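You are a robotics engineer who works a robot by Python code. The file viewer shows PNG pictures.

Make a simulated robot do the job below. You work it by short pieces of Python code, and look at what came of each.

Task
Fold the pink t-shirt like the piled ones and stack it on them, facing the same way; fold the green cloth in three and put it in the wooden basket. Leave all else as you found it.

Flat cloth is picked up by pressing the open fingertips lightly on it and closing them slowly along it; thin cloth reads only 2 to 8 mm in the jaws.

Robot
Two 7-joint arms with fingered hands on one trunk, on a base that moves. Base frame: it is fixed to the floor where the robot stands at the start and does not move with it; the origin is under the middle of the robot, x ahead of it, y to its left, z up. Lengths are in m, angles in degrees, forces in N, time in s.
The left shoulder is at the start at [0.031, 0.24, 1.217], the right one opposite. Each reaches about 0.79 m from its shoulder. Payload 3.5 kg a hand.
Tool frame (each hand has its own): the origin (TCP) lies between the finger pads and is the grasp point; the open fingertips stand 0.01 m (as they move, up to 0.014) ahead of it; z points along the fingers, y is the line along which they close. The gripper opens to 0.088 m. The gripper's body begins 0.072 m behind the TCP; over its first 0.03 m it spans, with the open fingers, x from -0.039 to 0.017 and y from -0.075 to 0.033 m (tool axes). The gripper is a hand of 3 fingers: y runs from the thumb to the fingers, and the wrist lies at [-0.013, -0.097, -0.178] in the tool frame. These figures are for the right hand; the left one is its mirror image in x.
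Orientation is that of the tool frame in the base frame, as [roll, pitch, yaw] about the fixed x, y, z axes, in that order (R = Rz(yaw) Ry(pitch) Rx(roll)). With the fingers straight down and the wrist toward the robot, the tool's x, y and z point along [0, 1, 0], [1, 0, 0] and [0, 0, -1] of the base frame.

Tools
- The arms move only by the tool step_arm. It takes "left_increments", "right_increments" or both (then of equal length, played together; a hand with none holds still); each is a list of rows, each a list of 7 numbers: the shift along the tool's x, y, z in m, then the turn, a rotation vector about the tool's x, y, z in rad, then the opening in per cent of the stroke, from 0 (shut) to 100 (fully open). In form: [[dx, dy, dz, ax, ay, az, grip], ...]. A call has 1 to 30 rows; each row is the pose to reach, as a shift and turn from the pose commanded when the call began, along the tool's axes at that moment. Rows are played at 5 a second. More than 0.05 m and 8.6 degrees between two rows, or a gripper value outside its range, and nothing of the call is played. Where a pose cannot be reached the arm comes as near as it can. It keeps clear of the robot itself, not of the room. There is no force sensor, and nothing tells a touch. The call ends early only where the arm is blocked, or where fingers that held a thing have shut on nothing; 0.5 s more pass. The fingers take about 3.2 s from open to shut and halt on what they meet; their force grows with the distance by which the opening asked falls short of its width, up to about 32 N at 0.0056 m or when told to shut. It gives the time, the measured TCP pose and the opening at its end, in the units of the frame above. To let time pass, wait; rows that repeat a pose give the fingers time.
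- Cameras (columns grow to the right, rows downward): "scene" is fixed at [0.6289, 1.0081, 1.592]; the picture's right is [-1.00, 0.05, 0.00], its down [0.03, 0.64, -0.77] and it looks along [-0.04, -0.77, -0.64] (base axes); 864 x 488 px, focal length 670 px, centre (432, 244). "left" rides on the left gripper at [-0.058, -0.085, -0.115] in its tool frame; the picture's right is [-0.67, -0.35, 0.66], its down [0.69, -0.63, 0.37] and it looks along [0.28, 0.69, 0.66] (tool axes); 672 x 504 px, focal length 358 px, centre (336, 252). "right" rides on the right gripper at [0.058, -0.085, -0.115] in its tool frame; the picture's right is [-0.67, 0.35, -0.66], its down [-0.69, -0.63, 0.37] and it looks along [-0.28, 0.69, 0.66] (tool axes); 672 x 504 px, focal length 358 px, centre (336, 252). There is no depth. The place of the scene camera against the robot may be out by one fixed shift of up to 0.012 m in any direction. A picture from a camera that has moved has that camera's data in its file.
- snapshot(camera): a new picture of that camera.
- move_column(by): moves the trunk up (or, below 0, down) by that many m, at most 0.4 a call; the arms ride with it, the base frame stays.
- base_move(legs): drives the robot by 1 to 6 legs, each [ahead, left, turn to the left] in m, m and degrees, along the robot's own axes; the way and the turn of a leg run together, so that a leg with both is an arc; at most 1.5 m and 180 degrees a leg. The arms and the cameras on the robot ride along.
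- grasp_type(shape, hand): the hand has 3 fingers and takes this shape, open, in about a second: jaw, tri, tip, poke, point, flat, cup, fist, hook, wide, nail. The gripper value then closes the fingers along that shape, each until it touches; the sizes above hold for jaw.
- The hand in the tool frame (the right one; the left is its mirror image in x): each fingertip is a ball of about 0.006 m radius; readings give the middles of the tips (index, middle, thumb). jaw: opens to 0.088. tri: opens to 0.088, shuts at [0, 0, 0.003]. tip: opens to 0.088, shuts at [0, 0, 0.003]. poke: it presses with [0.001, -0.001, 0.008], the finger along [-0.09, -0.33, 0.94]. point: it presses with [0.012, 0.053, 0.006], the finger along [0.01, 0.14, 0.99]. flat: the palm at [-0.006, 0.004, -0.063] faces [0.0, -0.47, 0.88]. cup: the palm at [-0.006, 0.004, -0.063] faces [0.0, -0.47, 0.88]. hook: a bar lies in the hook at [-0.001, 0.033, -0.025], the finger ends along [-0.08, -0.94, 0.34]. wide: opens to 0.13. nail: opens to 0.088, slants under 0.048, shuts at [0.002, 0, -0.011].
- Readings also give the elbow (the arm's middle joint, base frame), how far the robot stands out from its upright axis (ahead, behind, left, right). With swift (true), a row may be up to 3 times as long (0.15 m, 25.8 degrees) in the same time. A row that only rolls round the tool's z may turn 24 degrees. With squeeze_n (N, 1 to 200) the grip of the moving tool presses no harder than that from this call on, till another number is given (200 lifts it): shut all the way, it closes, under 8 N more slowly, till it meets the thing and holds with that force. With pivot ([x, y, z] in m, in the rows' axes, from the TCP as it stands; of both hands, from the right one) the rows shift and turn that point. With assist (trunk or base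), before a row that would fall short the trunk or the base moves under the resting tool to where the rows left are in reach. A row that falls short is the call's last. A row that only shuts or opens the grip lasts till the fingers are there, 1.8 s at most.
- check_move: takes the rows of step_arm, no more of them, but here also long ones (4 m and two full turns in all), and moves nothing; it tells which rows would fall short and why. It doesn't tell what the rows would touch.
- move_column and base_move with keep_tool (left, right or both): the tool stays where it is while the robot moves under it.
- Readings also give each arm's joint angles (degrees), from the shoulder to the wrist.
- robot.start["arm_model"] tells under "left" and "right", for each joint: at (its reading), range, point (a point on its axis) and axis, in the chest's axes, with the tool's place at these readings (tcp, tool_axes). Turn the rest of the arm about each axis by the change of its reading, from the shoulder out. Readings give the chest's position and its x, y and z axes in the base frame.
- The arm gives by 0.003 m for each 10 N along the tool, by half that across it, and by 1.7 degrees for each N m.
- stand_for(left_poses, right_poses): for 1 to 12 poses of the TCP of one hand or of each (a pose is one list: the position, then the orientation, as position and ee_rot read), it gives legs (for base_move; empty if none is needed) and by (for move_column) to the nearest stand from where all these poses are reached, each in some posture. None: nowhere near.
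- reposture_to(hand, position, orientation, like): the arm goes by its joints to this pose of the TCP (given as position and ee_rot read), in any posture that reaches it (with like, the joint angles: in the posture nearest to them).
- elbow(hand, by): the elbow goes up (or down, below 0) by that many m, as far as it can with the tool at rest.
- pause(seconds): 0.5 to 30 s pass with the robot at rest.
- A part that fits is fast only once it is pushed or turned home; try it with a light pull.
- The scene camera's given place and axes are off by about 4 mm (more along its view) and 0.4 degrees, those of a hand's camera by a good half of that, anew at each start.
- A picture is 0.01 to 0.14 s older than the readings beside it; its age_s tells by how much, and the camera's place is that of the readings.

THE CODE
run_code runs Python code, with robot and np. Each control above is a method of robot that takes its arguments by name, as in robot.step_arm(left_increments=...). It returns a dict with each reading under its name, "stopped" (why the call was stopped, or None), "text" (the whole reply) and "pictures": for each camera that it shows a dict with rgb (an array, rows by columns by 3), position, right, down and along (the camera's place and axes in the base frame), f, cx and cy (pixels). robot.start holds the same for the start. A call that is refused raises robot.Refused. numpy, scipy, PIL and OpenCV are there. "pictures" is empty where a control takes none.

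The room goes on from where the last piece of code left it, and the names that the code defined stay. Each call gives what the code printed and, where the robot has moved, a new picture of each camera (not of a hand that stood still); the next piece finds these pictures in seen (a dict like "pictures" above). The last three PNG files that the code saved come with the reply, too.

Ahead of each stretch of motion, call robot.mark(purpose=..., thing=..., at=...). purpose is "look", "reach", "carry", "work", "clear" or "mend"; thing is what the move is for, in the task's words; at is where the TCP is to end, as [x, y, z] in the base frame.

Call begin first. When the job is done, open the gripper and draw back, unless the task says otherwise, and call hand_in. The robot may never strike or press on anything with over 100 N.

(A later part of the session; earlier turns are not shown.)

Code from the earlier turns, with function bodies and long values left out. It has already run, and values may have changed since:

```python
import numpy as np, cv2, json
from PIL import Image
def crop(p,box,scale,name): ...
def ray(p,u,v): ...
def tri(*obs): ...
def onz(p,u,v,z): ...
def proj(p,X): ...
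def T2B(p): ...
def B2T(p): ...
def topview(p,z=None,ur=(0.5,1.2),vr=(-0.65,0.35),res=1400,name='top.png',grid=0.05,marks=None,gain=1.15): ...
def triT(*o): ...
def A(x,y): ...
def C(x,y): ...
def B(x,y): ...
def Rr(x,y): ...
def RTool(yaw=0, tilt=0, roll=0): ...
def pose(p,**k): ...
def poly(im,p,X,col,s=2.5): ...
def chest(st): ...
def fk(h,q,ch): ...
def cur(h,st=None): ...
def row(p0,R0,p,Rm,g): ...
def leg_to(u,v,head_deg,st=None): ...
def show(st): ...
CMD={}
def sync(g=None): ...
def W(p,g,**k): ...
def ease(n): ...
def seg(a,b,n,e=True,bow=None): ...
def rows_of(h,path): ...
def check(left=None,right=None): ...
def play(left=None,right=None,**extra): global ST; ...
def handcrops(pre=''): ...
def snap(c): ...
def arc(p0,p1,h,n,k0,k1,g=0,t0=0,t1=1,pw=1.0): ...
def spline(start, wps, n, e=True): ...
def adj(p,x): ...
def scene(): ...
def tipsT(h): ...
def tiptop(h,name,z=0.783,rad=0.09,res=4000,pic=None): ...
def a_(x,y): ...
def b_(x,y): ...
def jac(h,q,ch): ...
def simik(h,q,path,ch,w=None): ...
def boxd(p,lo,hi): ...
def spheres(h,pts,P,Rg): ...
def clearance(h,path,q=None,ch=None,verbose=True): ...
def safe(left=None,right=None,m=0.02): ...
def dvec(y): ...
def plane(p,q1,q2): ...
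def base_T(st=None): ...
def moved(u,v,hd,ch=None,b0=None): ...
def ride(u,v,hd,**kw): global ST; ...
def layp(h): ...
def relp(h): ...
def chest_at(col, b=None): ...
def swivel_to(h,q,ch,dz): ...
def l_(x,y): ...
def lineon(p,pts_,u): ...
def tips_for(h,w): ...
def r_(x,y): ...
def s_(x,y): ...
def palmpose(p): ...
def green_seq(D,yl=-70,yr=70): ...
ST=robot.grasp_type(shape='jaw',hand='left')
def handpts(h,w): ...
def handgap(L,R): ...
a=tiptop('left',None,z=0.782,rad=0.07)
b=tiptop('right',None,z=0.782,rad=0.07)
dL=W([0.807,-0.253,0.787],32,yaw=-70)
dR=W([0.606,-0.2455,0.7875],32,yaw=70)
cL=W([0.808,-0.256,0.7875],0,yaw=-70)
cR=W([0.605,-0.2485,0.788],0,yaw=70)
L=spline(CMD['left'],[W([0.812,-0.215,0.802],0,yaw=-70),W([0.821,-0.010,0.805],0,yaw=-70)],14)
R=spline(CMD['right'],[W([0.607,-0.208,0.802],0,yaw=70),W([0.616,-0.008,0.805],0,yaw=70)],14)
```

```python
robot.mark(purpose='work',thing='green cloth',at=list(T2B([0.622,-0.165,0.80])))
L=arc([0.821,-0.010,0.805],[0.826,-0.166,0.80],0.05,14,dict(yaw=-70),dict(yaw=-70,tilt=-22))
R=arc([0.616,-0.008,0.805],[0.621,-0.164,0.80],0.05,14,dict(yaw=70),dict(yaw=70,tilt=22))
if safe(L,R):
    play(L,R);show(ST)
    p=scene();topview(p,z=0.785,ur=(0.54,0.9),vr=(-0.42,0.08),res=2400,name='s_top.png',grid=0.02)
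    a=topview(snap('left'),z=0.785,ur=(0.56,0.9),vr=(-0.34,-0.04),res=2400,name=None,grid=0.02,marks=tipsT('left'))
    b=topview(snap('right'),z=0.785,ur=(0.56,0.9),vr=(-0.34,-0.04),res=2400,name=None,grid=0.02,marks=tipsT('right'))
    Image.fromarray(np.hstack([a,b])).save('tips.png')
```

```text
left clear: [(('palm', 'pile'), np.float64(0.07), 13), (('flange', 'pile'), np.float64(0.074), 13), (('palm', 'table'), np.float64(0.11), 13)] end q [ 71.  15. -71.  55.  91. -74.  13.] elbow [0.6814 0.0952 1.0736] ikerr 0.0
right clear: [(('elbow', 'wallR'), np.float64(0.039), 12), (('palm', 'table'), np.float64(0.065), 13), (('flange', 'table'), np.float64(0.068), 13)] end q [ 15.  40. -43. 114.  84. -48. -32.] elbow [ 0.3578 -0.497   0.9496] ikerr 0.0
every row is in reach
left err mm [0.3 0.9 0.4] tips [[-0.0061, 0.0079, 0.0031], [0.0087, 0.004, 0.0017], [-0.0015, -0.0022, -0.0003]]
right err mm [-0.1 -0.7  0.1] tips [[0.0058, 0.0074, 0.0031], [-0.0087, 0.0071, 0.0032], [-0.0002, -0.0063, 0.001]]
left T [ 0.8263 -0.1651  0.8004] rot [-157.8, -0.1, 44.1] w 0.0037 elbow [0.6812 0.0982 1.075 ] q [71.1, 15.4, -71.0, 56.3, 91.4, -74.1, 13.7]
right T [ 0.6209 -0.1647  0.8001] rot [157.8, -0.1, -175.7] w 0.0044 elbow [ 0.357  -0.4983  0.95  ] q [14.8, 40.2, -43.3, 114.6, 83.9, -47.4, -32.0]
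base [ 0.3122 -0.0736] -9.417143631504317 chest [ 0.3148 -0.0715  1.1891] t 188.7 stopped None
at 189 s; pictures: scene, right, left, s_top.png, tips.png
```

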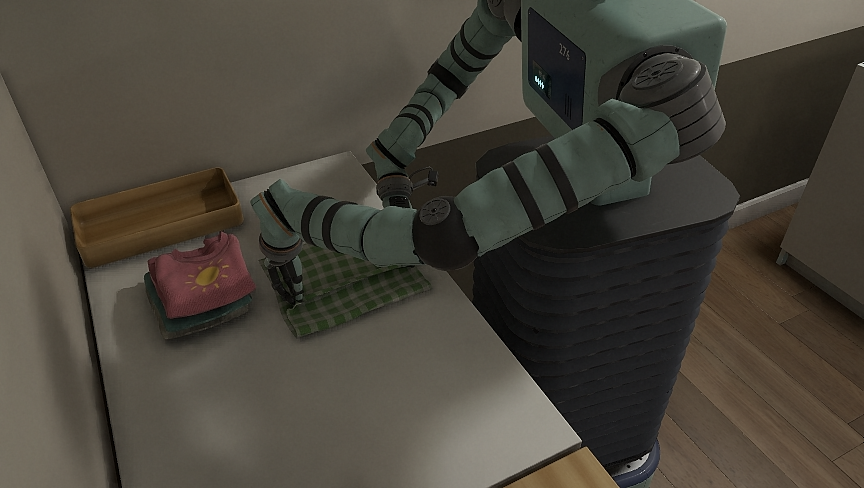

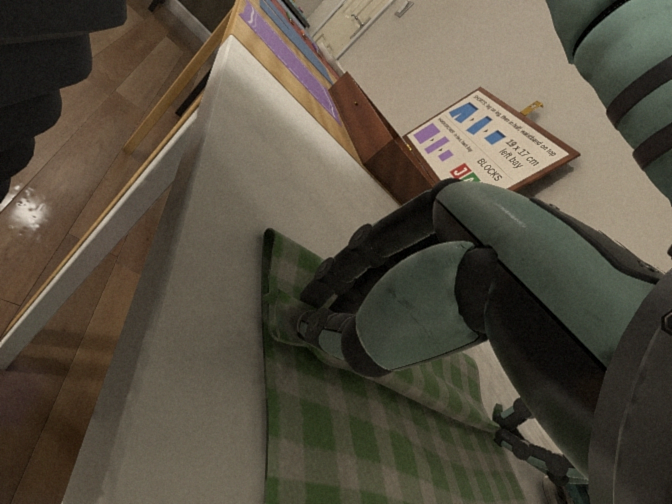

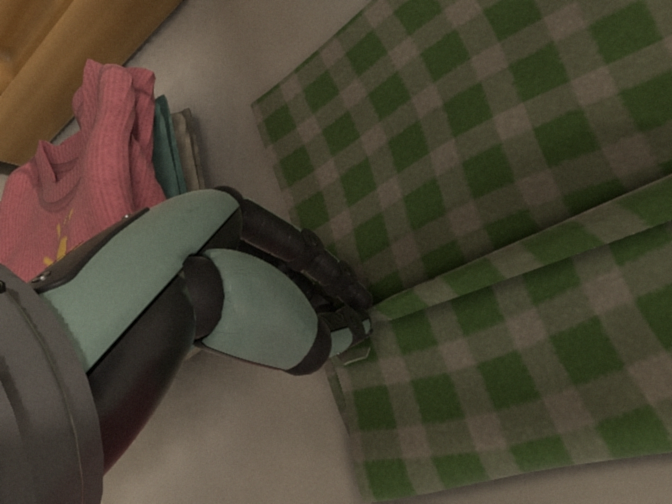

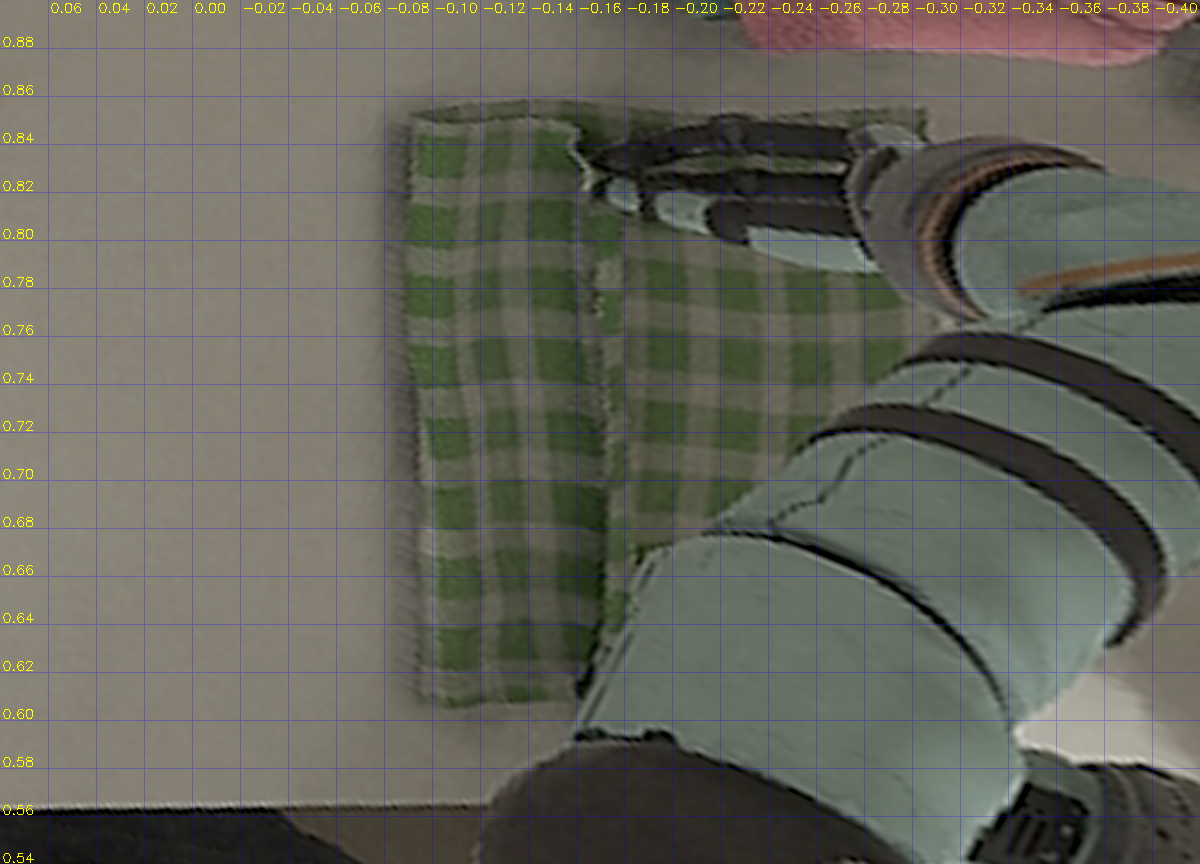

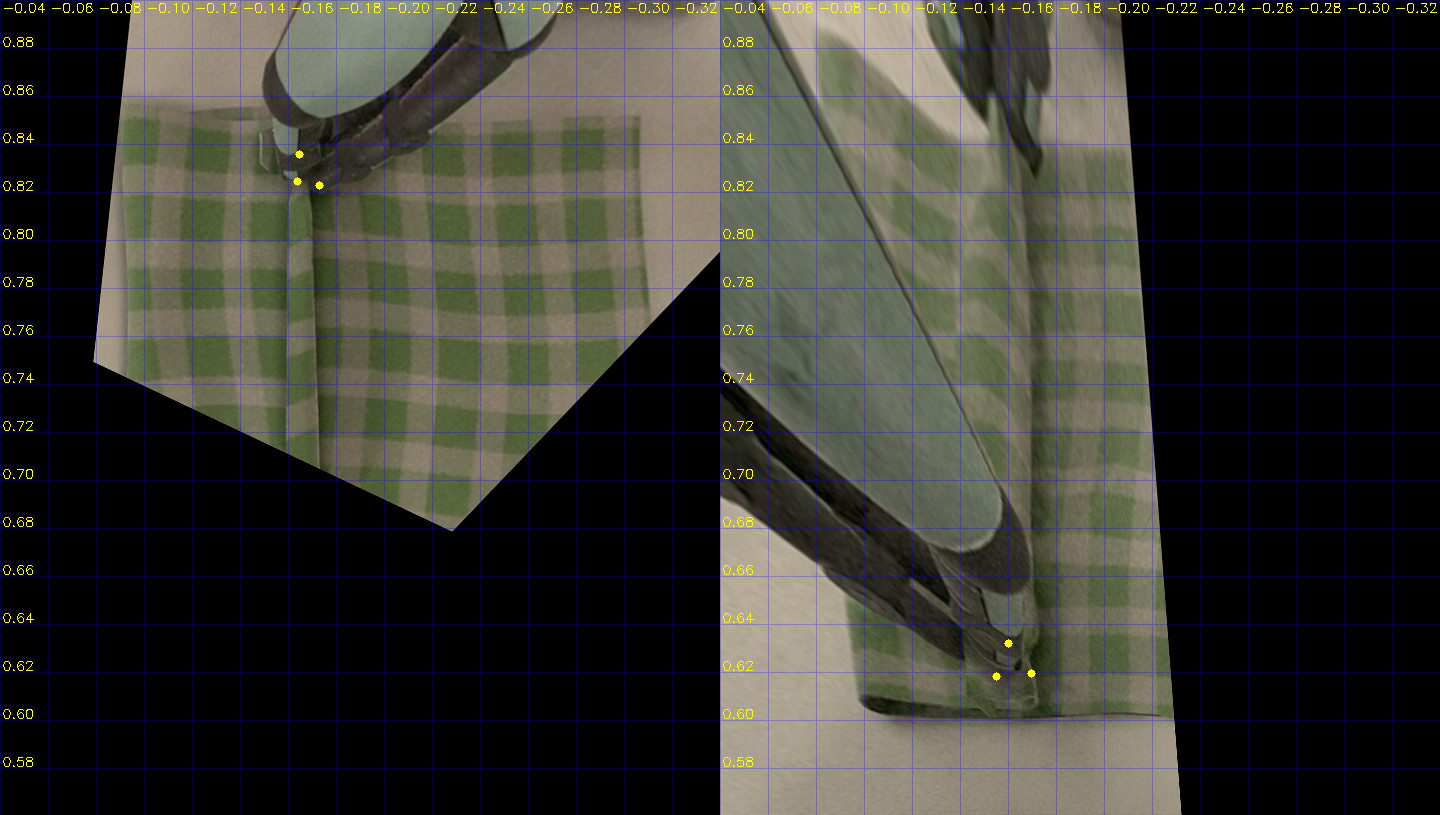

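```python
def relseq(yl=-70,yr=70):
    L=seg(CMD['left'],W([0.826,-0.176,0.797],20,yaw=yl,tilt=-12),4,e=False)
    R=seg(CMD['right'],W([0.622,-0.174,0.797],20,yaw=yr,tilt=12),4,e=False)
    L+=spline(L[-1],[W([0.826,-0.198,0.7955],28,yaw=yl,tilt=-2),W([0.826,-0.225,0.7965],32,yaw=yl),W([0.826,-0.262,0.812],32,yaw=yl),W([0.826,-0.295,0.812],32,yaw=yl)],12,e=False)
    R+=spline(R[-1],[W([0.622,-0.196,0.7955],28,yaw=yr,tilt=2),W([0.623,-0.223,0.7965],32,yaw=yr),W([0.624,-0.26,0.812],32,yaw=yr),W([0.625,-0.292,0.812],32,yaw=yr)],12,e=False)
    return L,R
L,R=relseq()
print(safe(L,R))
for yr in (70,60,55):
    L,R=relseq(yr=yr);clearance('right',R+seg(R[-1],W([0.625,-0.292,0.787],32,yaw=yr),3))
L,R=relseq()
for dz in (-0.02,-0.03,-0.04):
    q=swivel_to('right',ST['right_joint angles'],chest(ST),dz)
    R2=R+seg(R[-1],W([0.625,-0.292,0.787],32,yaw=70),3)+arc([0.625,-0.292,0.787],[0.625,-0.13,0.80],0.06,10,dict(yaw=70),dict(yaw=70,tilt=-22))
    c,o=clearance('right',R2,q=q);print(np.array([x[1][3] for x in o])[::4].round(3))
```

```text
left clear: [(('palm', 'pile'), np.float64(0.065), 8), (('flange', 'pile'), np.float64(0.068), 8), (('palm', 'table'), np.float64(0.093), 8)] end q [ 71.   2. -65.  43.  81. -49.   2.] elbow [0.6544 0.0345 1.0616] ikerr 0.0003
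right clear: [(('elbow', 'wallR'), np.float64(-0.025), 15), (('forearm', 'wallR'), np.float64(0.035), 15), (('upper', 'wallR'), np.float64(0.059), 15)] end q [ 22.  56. -41. 118.  90. -65. -17.] elbow [ 0.3767 -0.5608  1.0192] ikerr 0.0003
False
right clear: [(('elbow', 'wallR'), np.float64(-0.025), 15), (('forearm', 'wallR'), np.float64(0.035), 15), (('upper', 'wallR'), np.float64(0.059), 15)] end q [ 21.  54. -42. 114.  88. -64. -21.] elbow [ 0.3726 -0.5528  1.0068] ikerr 0.0003
right clear: [(('elbow', 'wallR'), np.float64(-0.016), 15), (('forearm', 'wallR'), np.float64(0.043), 15), (('upper', 'wallR'), np.float64(0.065), 15)] end q [ 15.  51. -37. 117.  78. -65.  -9.] elbow [ 0.3508 -0.5431  0.99  ] ikerr 0.0002
right clear: [(('elbow', 'wallR'), np.float64(-0.008), 15), (('forearm', 'wallR'), np.float64(0.05), 15), (('palm', 'table'), np.float64(0.068), 0)] end q [ 12.  49. -34. 119.  74. -66.  -4.] elbow [ 0.3392 -0.5349  0.9794] ikerr 0.0002
right clear: [(('elbow', 'wallR'), np.float64(-0.009), 15), (('forearm', 'wallR'), np.float64(0.046), 15), (('palm', 'table'), np.float64(0.068), 0)] end q [  44.   24.  -62.  108.   77. -102.   32.] elbow [ 0.511  -0.4166  0.9729] ikerr 0.0003
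[[ 0.346 -0.477  0.932]
 [ 0.371 -0.483  0.94 ]
 [ 0.385 -0.502  0.958]
 [ 0.376 -0.53   0.981]
 [ 0.362 -0.542  0.991]
 [ 0.388 -0.539  0.995]
 [ 0.478 -0.487  0.993]
 [ 0.511 -0.417  0.973]]
right clear: [(('elbow', 'wallR'), np.float64(0.004), 15), (('forearm', 'wallR'), np.float64(0.055), 15), (('palm', 'table'), np.float64(0.068), 0)] end q [  41.   22.  -60.  108.   76. -105.   31.] elbow [ 0.5012 -0.4105  0.9624] ikerr 0.0003
[[ 0.336 -0.461  0.922]
 [ 0.361 -0.468  0.929]
 [ 0.375 -0.489  0.945]
 [ 0.367 -0.517  0.966]
 [ 0.354 -0.529  0.976]
 [ 0.38  -0.528  0.98 ]
 [ 0.47  -0.479  0.98 ]
 [ 0.501 -0.411  0.962]]
right clear: [(('elbow', 'wallR'), np.float64(0.019), 15), (('forearm', 'wallR'), np.float64(0.065), 15), (('palm', 'table'), np.float64(0.068), 0)] end q [  39.   20.  -57.  108.   76. -109.   30.] elbow [ 0.4909 -0.4032  0.952 ] ikerr 0.0003
[[ 0.326 -0.443  0.912]
 [ 0.351 -0.452  0.919]
 [ 0.366 -0.474  0.933]
 [ 0.359 -0.502  0.952]
 [ 0.347 -0.514  0.961]
 [ 0.373 -0.514  0.965]
 [ 0.462 -0.469  0.968]
 [ 0.491 -0.403  0.952]]
at 189 s; pictures: none, as the robot has not moved
```

```python
q=swivel_to('right',ST['right_joint angles'],chest(ST),-0.055)
c,o=clearance('right',R2,q=q);print(q.round(),np.array([x[1][3] for x in o])[::4].round(3), np.array([x[0] for x in o]).min(0).round(), np.array([x[0] for x in o]).max(0).round())
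robot.mark(purpose='work',thing='green cloth',at=list(T2B([0.623,-0.223,0.7965])))
ST=robot.elbow(hand='right',by=-0.055);show(ST)
L,R=relseq()
print(safe(L,R))
```

```text
right clear: [(('elbow', 'wallR'), np.float64(0.053), 15), (('palm', 'table'), np.float64(0.068), 0), (('flange', 'table'), np.float64(0.072), 0)] end q [  33.   16.  -51.  108.   74. -115.   27.] elbow [ 0.4687 -0.3843  0.9321] ikerr 0.0003
[  2.  19. -22. 114.  85. -77. -35.] [[ 0.311 -0.402  0.897]
 [ 0.334 -0.414  0.901]
 [ 0.349 -0.438  0.912]
 [ 0.346 -0.467  0.926]
 [ 0.336 -0.48   0.933]
 [ 0.36  -0.482  0.937]
 [ 0.444 -0.445  0.943]
 [ 0.469 -0.384  0.932]] [   3.   16.  -51.  108.   74. -116.  -32.] [ 33.  35. -18. 123.  91. -79.  28.]
left T [ 0.8263 -0.165   0.8001] rot [-157.9, -0.2, 44.0] w 0.0037 elbow [0.6808 0.0973 1.075 ] q [71.1, 15.2, -71.0, 56.0, 91.3, -74.0, 13.6]
right T [ 0.6208 -0.1642  0.7994] rot [157.8, -0.2, -175.6] w 0.0041 elbow [ 0.3078 -0.4082  0.899 ] q [2.3, 20.4, -23.5, 113.6, 85.4, -75.0, -35.3]
base [ 0.3122 -0.0736] -9.417143631504317 chest [ 0.3143 -0.0705  1.1893] t 189.7 stopped None
left clear: [(('palm', 'pile'), np.float64(0.065), 8), (('flange', 'pile'), np.float64(0.068), 8), (('palm', 'table'), np.float64(0.093), 8)] end q [ 71.   2. -65.  42.  81. -48.   1.] elbow [0.6533 0.0336 1.0621] ikerr 0.0003
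right clear: [(('elbow', 'wallR'), np.float64(0.046), 15), (('palm', 'table'), np.float64(0.068), 0), (('flange', 'table'), np.float64(0.072), 0)] end q [ 10.  37. -19. 117.  91. -93. -17.] elbow [ 0.3398 -0.4899  0.9416] ikerr 0.0003
every row is in reach
True
at 190 s; pictures: scene
```

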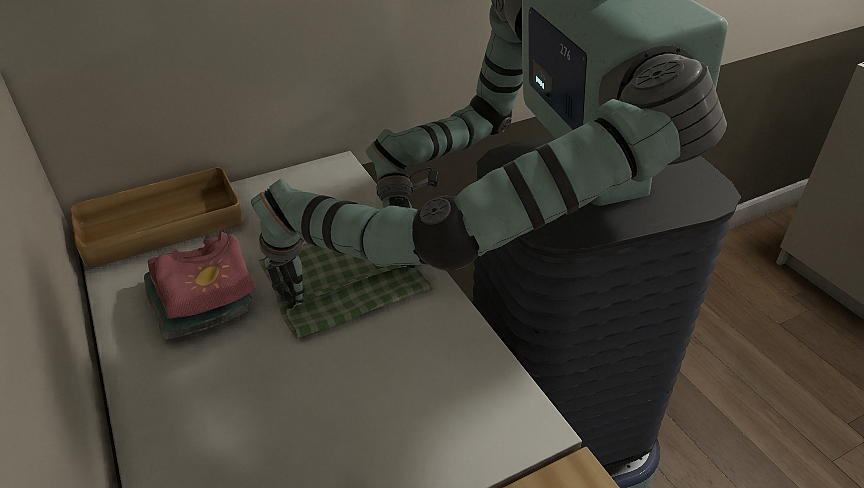

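```python
robot.mark(purpose='reach',thing='green cloth',at=list(T2B([0.625,-0.292,0.788])))
play(L,R);show(ST)
p=scene();topview(p,z=0.785,ur=(0.54,0.9),vr=(-0.42,0.08),res=2400,name='s_top.png',grid=0.02)
a=topview(snap('left'),z=0.783,ur=(0.56,0.9),vr=(-0.36,-0.06),res=2400,name=None,grid=0.02,marks=tipsT('left'))
b=topview(snap('right'),z=0.783,ur=(0.56,0.9),vr=(-0.36,-0.06),res=2400,name=None,grid=0.02,marks=tipsT('right'))
Image.fromarray(np.hstack([a,b])).save('tips.png')
print(tipsT('left'),tipsT('right'))
```

```text
left err mm [0.  0.6 0.5] tips [[-0.0047, 0.0208, 0.0029], [0.0088, 0.0197, 0.0025], [0.0002, -0.0203, 0.0027]]
right err mm [-0.7 -1.1 -0.6] tips [[0.0052, 0.0197, 0.0029], [-0.01, 0.0195, 0.0028], [-0.0009, -0.0207, 0.0022]]
left T [ 0.826  -0.2944  0.8125] rot [-179.8, -0.1, 44.0] w 0.0274 elbow [0.6559 0.0394 1.062 ] q [70.8, 2.7, -65.4, 44.8, 80.4, -49.2, 3.0]
right T [ 0.6243 -0.2931  0.8114] rot [179.9, 0.0, -175.7] w 0.0263 elbow [ 0.3385 -0.4932  0.943 ] q [9.9, 37.4, -19.4, 117.6, 90.9, -92.3, -16.8]
base [ 0.3122 -0.0736] -9.417143631504317 chest [ 0.3149 -0.0717  1.1885] t 193.4 stopped None
[array([ 0.8286, -0.3156,  0.8095]), array([ 0.841 , -0.31  ,  0.8099]), array([ 0.8193, -0.2753,  0.8099])] [array([ 0.6261, -0.2728,  0.8085]), array([ 0.6404, -0.2782,  0.8086]), array([ 0.6181, -0.3129,  0.8092])]
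at 193 s; pictures: scene, right, left, s_top.png, tips.png
```

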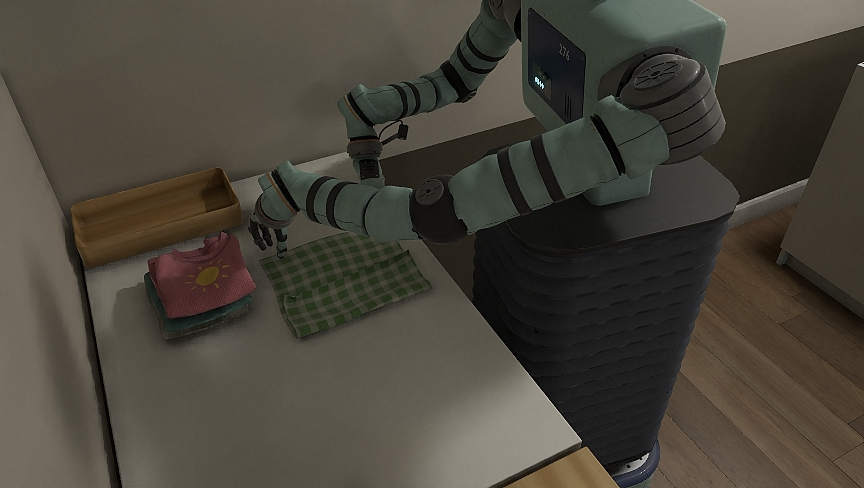

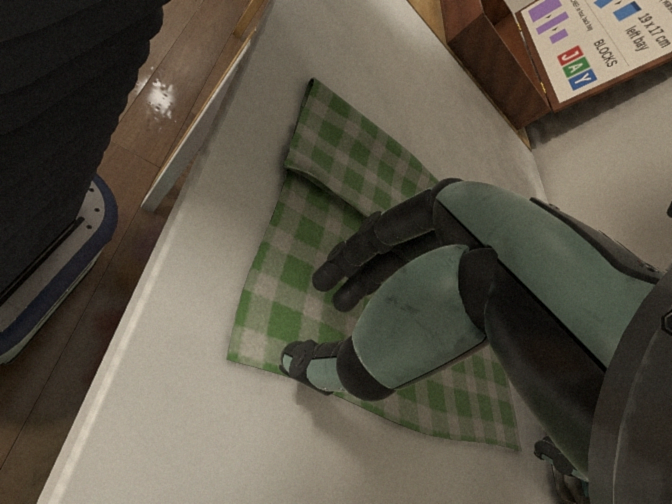

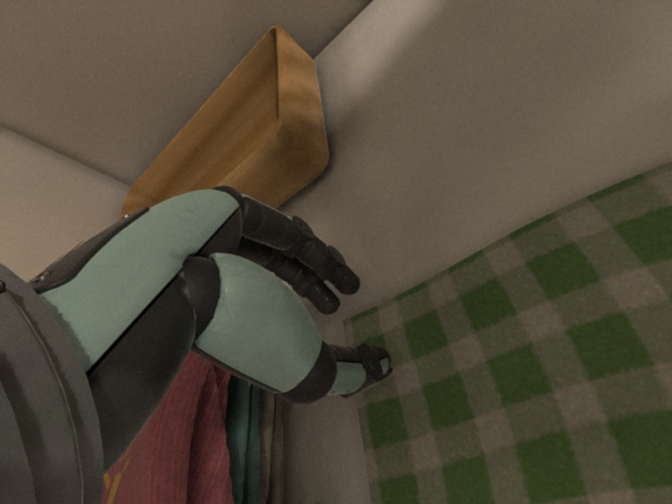

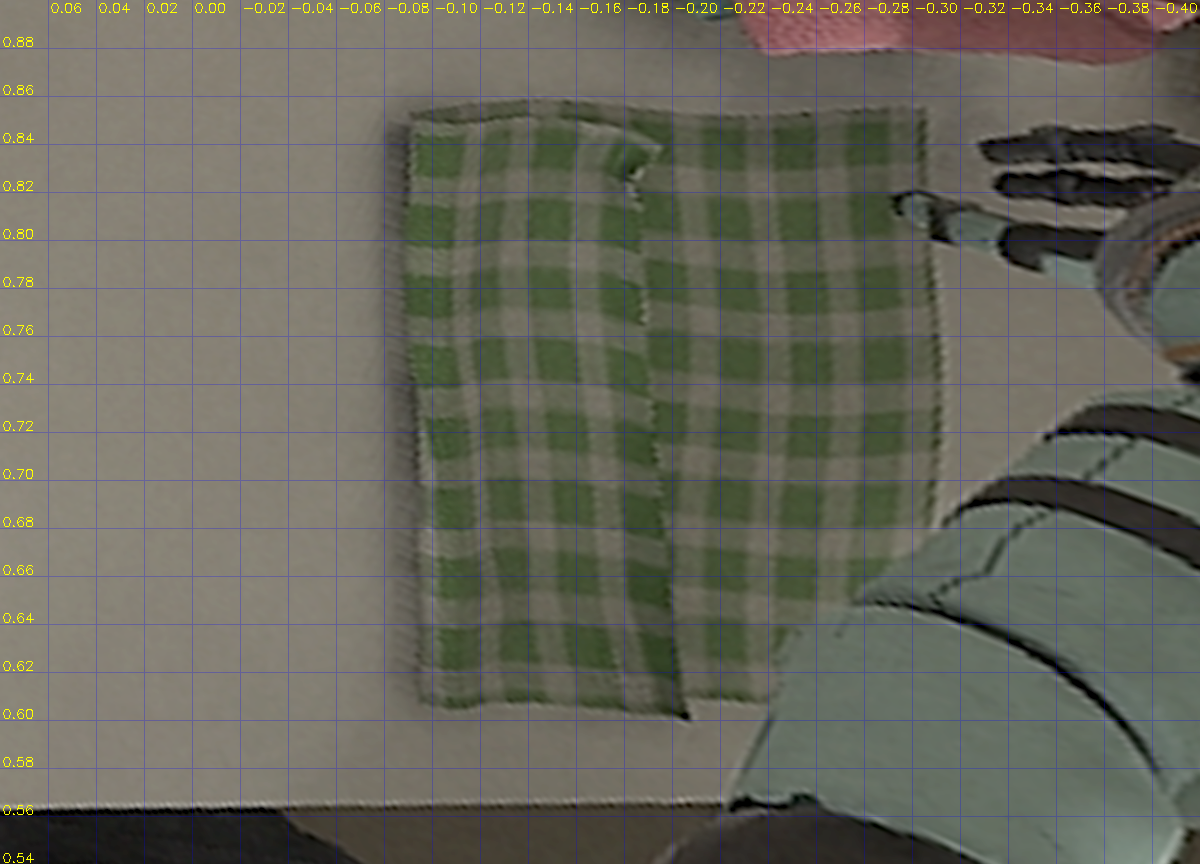

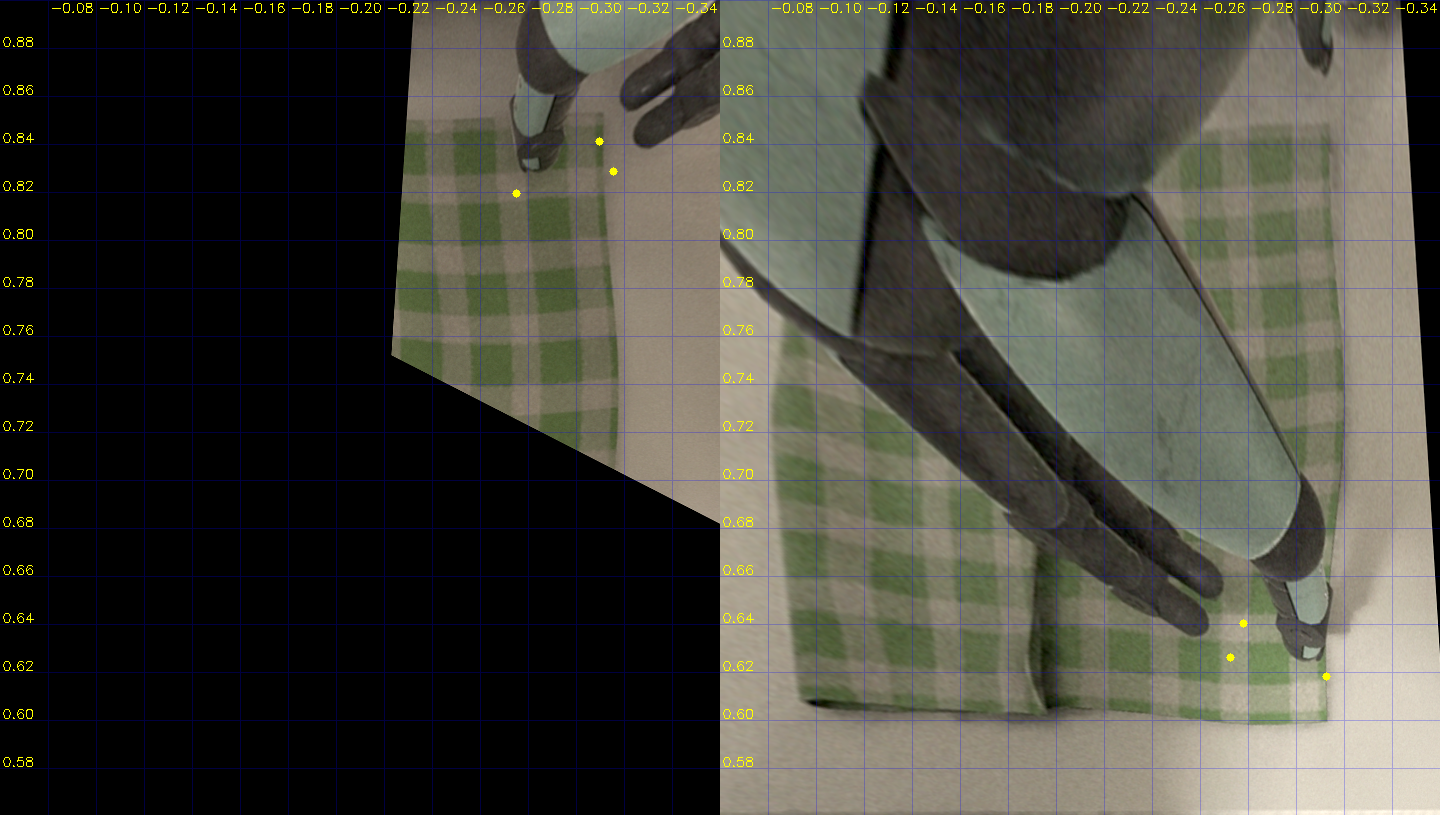

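```python
robot.mark(purpose='reach',thing='green cloth',at=list(T2B([0.626,-0.297,0.788])))
dL=W([0.824,-0.3005,0.787],32,yaw=-70);dR=W([0.626,-0.2985,0.7875],32,yaw=70)
cL=W([0.823,-0.2965,0.7875],0,yaw=-70);cR=W([0.627,-0.2945,0.788],0,yaw=70)
L=seg(CMD['left'],dL,5)+seg(dL,cL,9,e=False)+[cL]*2
R=seg(CMD['right'],dR,5)+seg(dR,cR,9,e=False)+[cR]*2
if safe(L,R):
    play(L,R,squeeze_n=13);show(ST)
    p=scene();topview(p,z=0.785,ur=(0.54,0.9),vr=(-0.42,0.08),res=2400,name='s_top.png',grid=0.02)
    handcrops()
```

```text
left clear: [(('palm', 'pile'), np.float64(0.059), 4), (('flange', 'pile'), np.float64(0.061), 4), (('palm', 'table'), np.float64(0.083), 4)] end q [ 69.  -1. -65.  37.  81. -45.  -4.] elbow [0.6436 0.022  1.0534] ikerr 0.0002
right clear: [(('elbow', 'wallR'), np.float64(0.044), 0), (('forearm', 'wallR'), np.float64(0.081), 0), (('palm', 'table'), np.float64(0.083), 4)] end q [  9.  35. -20. 113.  88. -90. -22.] elbow [ 0.3358 -0.4832  0.9347] ikerr 0.0002
every row is in reach
left err mm [-0.1 -0.4  1.7] tips [[-0.0052, 0.0068, 0.0012], [0.0088, 0.0068, 0.0023], [-0.0012, -0.0047, 0.001]]
right err mm [-0.7 -1.1  1.4] tips [[0.0044, 0.0075, 0.0015], [-0.0097, 0.0081, 0.002], [0.0011, -0.0052, 0.0014]]
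left T [ 0.8229 -0.2969  0.7892] rot [-179.9, -0.1, 44.0] w 0.0067 elbow [0.6471 0.0247 1.06  ] q [71.1, -0.3, -69.6, 37.8, 84.8, -43.6, -2.8]
right T [ 0.6263 -0.2956  0.7894] rot [179.8, 0.0, -175.7] w 0.0078 elbow [ 0.3335 -0.4823  0.936 ] q [8.8, 35.0, -19.2, 113.6, 89.0, -90.8, -21.8]
base [ 0.3122 -0.0736] -9.417143631504317 chest [ 0.3135 -0.0715  1.1891] t 198.4 stopped None
at 198 s; pictures: scene, right, left, s_top.png, a.png, b.png
```

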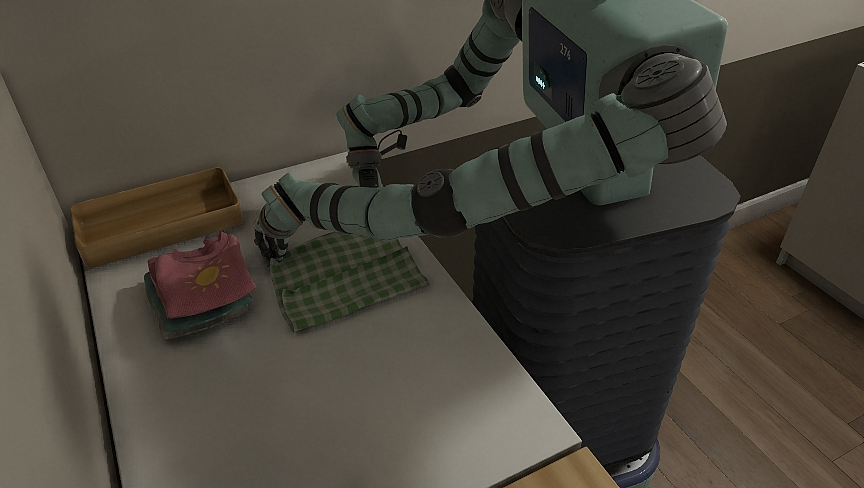

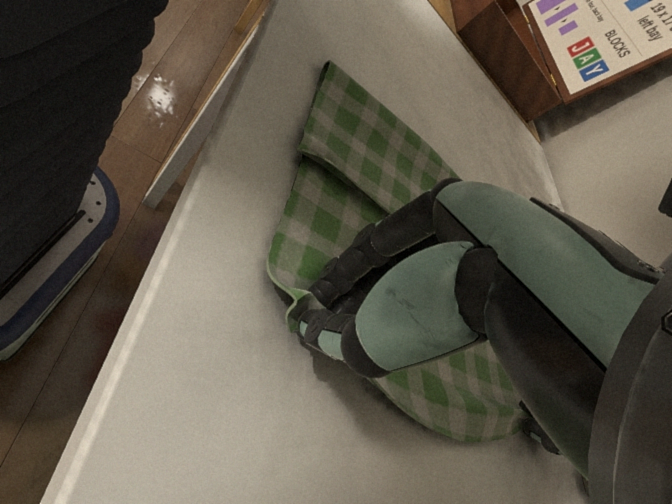

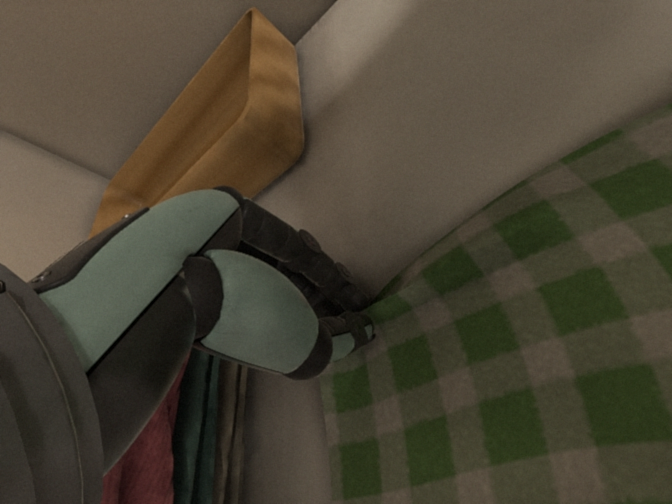

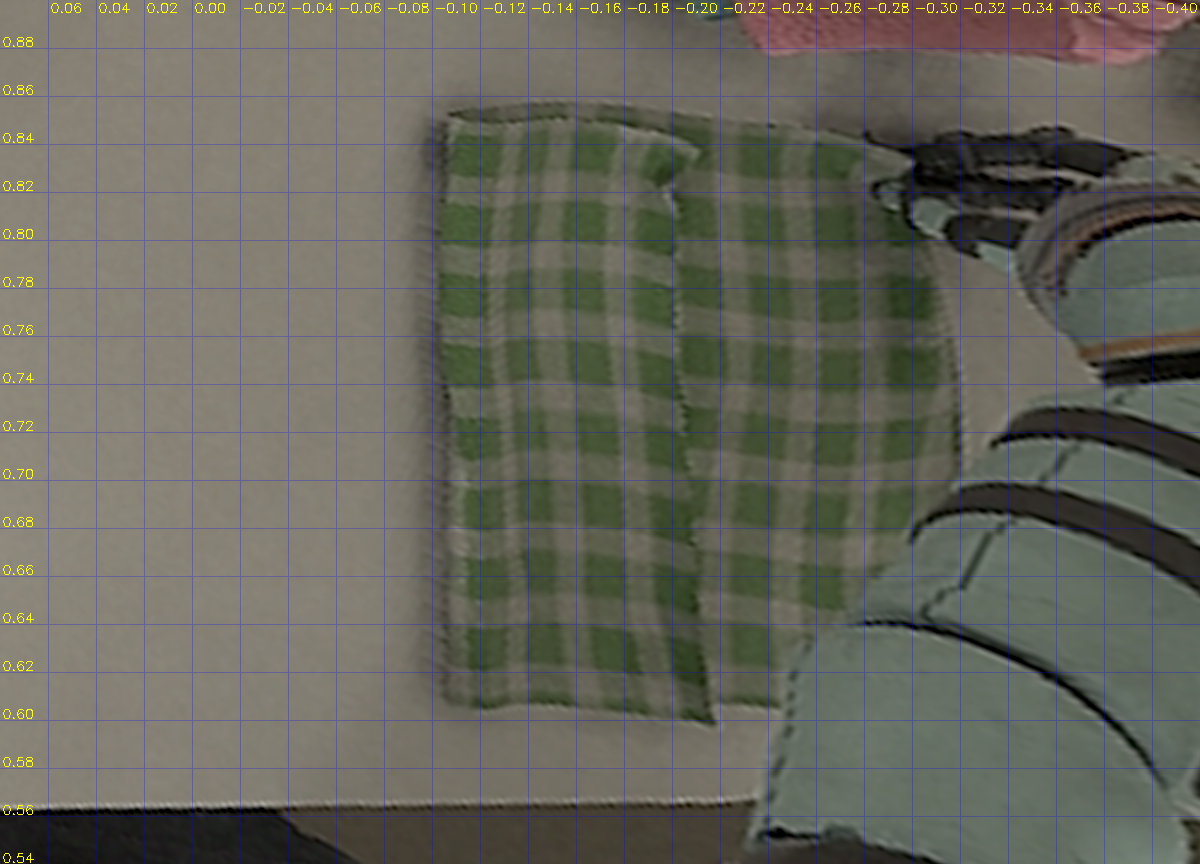

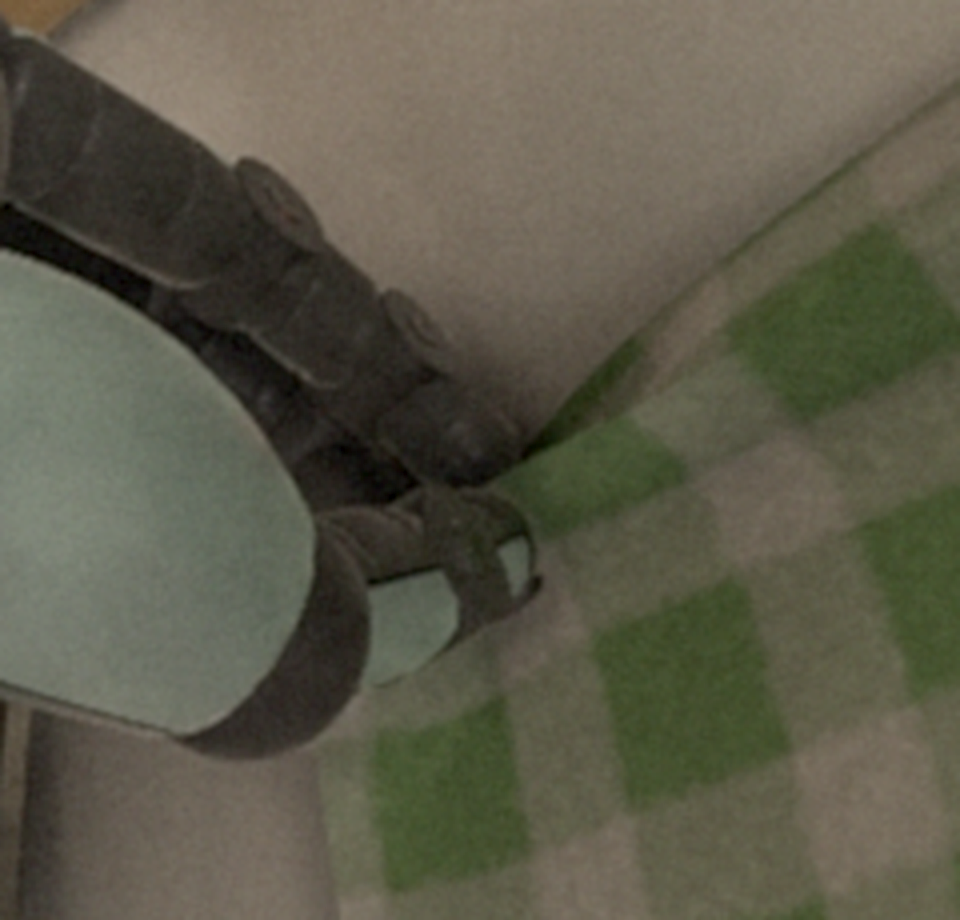

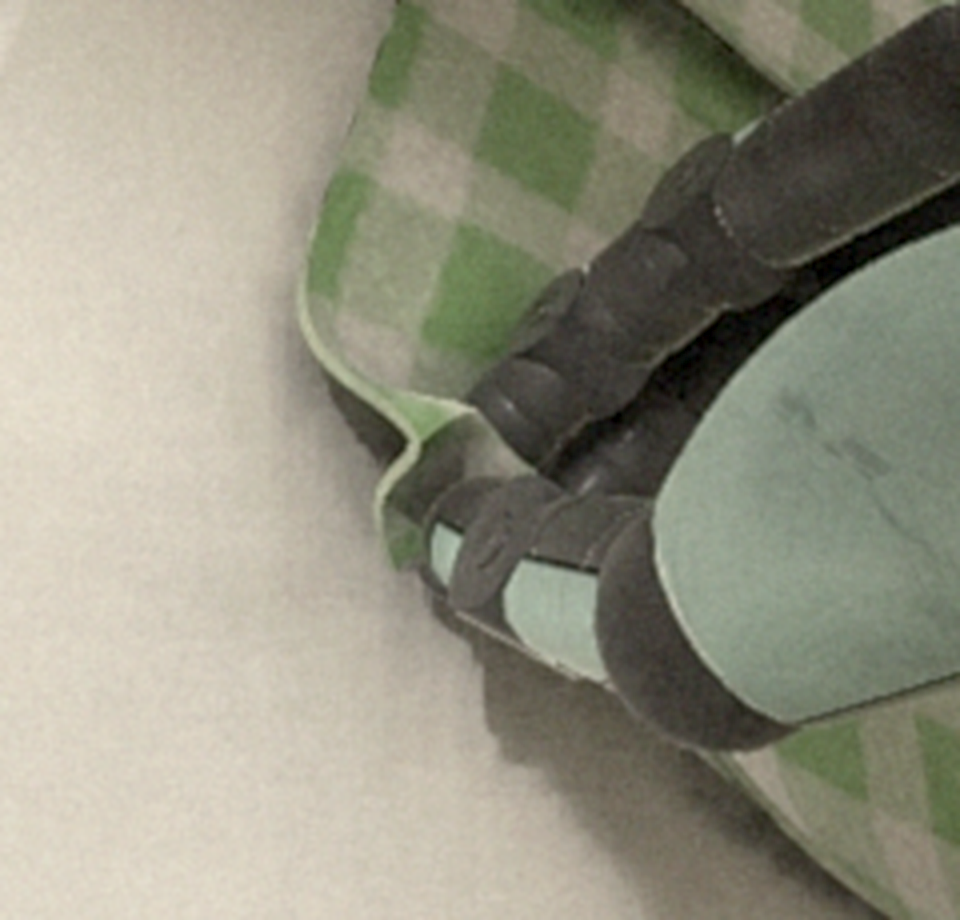

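```python
robot.mark(purpose='work',thing='green cloth',at=list(T2B([0.624,-0.143,0.804])))
L=arc([0.823,-0.2965,0.7875],[0.828,-0.141,0.804],0.058,15,dict(yaw=-70),dict(yaw=-70,tilt=22))
R=arc([0.627,-0.2945,0.788],[0.624,-0.144,0.804],0.058,15,dict(yaw=70),dict(yaw=70,tilt=-22))
if safe(L,R):
    play(L,R);show(ST)
    p=scene();topview(p,z=0.788,ur=(0.54,0.9),vr=(-0.42,0.08),res=2400,name='s_top.png',grid=0.02)
    a=topview(snap('left'),z=0.787,ur=(0.56,0.9),vr=(-0.32,-0.02),res=2400,name=None,grid=0.02,marks=tipsT('left'))
    b=topview(snap('right'),z=0.787,ur=(0.56,0.9),vr=(-0.32,-0.02),res=2400,name=None,grid=0.02,marks=tipsT('right'))
    Image.fromarray(np.hstack([a,b])).save('tips.png')
```

```text
left clear: [(('palm', 'table'), np.float64(0.069), 14), (('palm', 'pile'), np.float64(0.069), 0), (('flange', 'pile'), np.float64(0.071), 0)] end q [ 54.  38. -71.  82.  84. -15. -17.] elbow [0.651  0.2413 1.0369] ikerr 0.0001
right clear: [(('elbow', 'wallR'), np.float64(0.045), 2), (('forearm', 'wallR'), np.float64(0.087), 0), (('palm', 'table'), np.float64(0.098), 0)] end q [  34.   19.  -51.  110.   76. -114.   27.] elbow [ 0.4701 -0.4009  0.9387] ikerr 0.0
every row is in reach
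left err mm [ 1.2  2.4 -0.4] tips [[-0.0052, 0.0068, 0.0012], [0.0105, 0.0051, 0.0009], [-0.0013, -0.0041, 0.0009]]
right err mm [-0.1 -0.  -0.1] tips [[0.0046, 0.0079, 0.0038], [-0.0085, 0.0081, 0.0028], [0.0011, -0.0052, 0.0014]]
left T [ 0.8292 -0.1386  0.8036] rot [158.2, 0.3, 44.1] w 0.0056 elbow [0.6506 0.2447 1.036 ] q [53.5, 38.5, -70.8, 82.6, 83.4, -16.2, -16.0]
right T [ 0.6239 -0.144   0.8039] rot [-158.1, -0.1, -175.7] w 0.007 elbow [ 0.4685 -0.4015  0.938 ] q [33.7, 19.5, -51.1, 110.9, 76.5, -114.9, 28.0]
base [ 0.3122 -0.0736] -9.417143631504317 chest [ 0.3155 -0.0697  1.1885] t 201.8 stopped None
at 202 s; pictures: scene, right, left, s_top.png, tips.png
```

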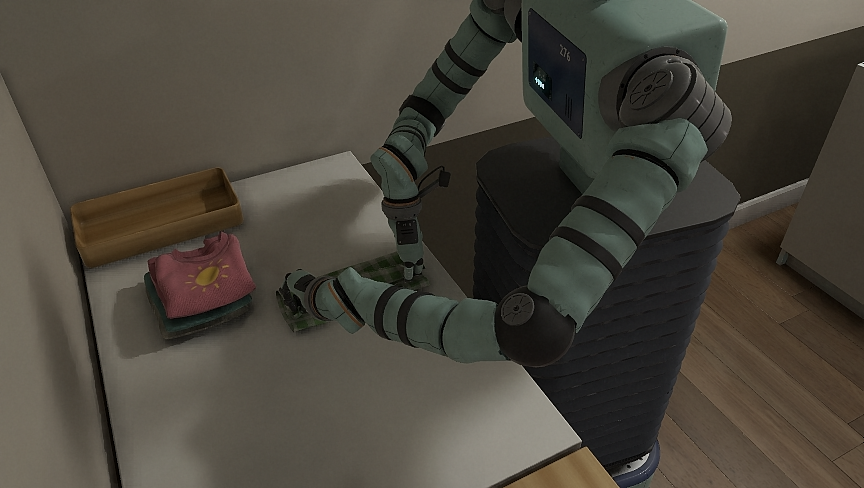

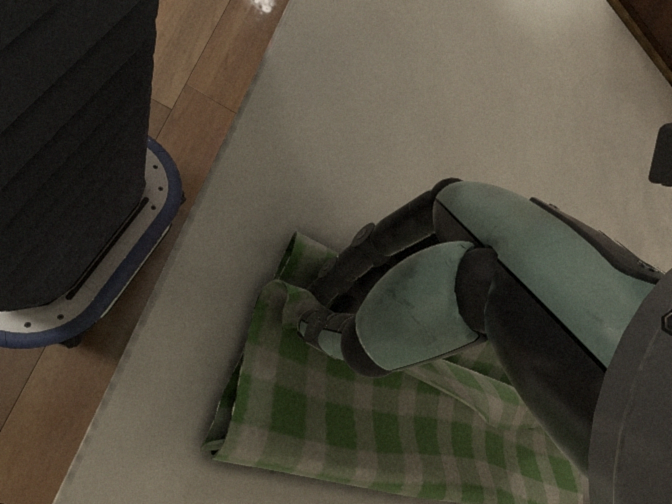

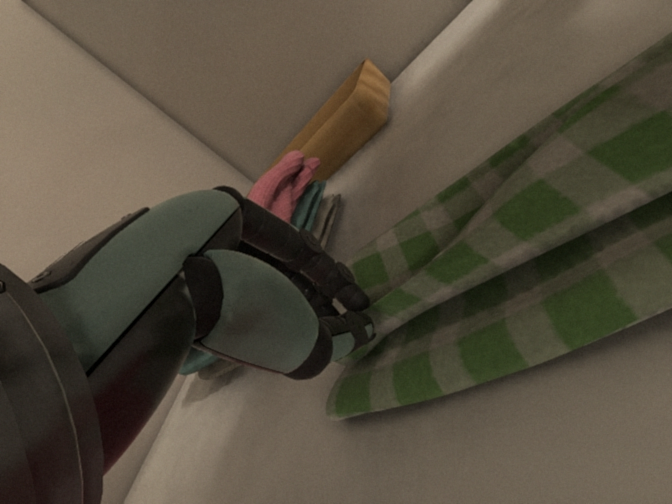

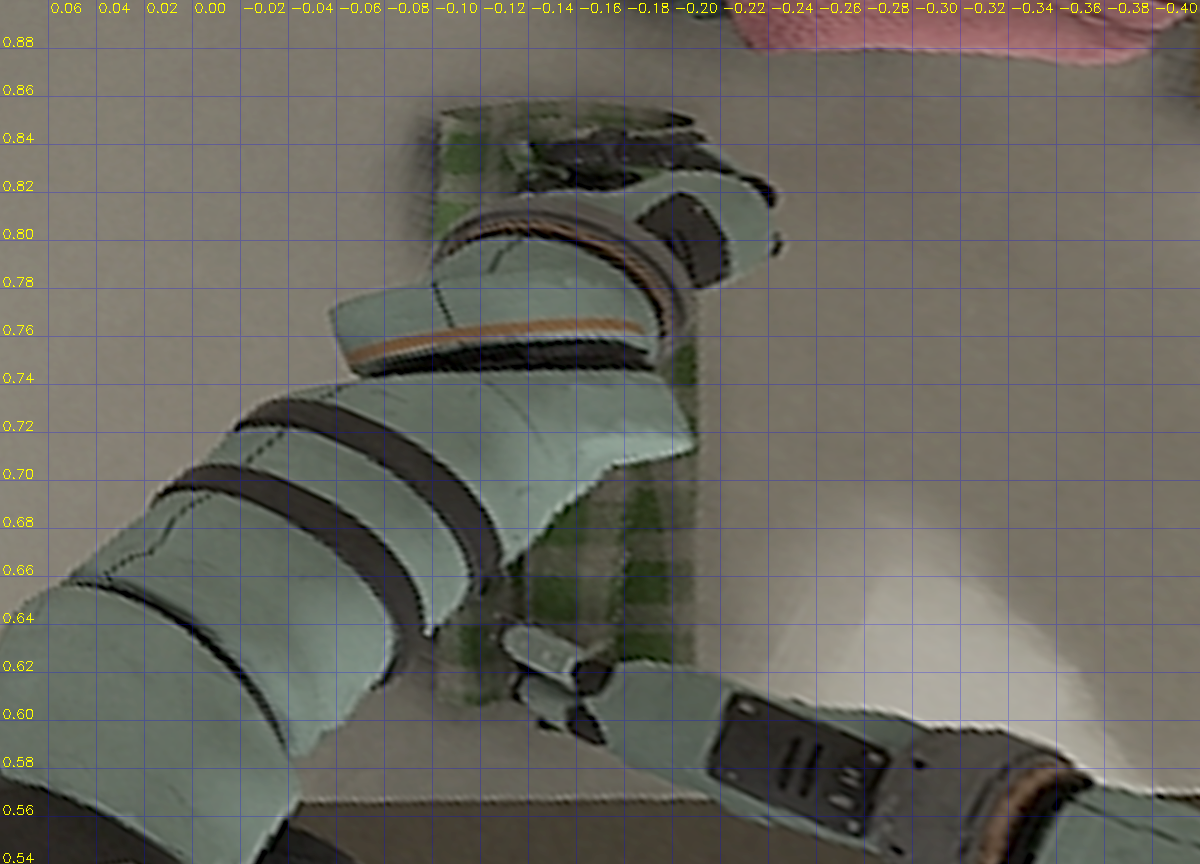

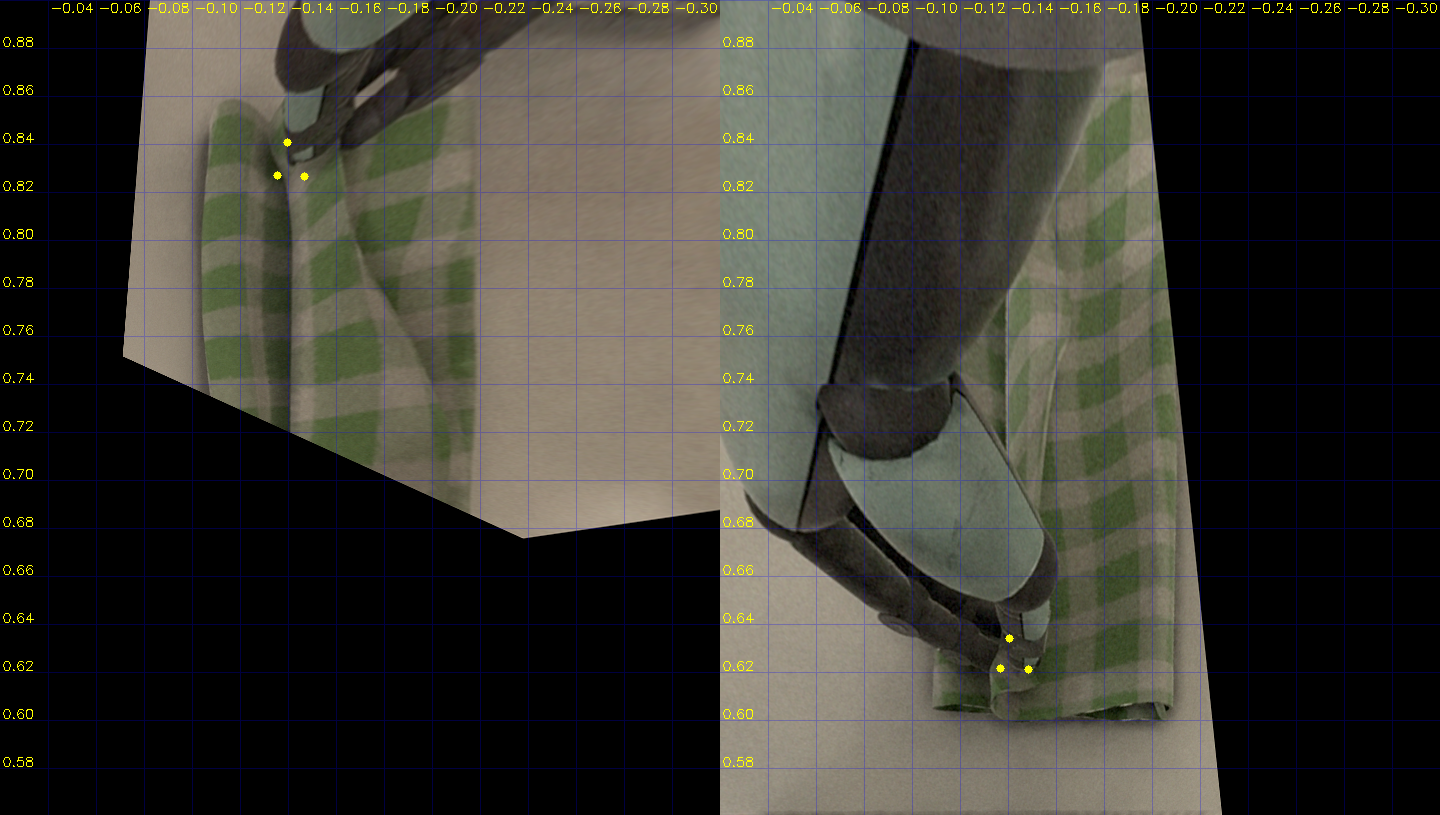

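```python
crop(snap('left'),(300,20,672,440),2.6,'a.png');crop(snap('right'),(180,200,620,504),2.6,'b.png');crop(scene(),(260,230,450,350),6,'c.png')
```

```text
at 202 s; pictures: a.png, b.png, c.png
```

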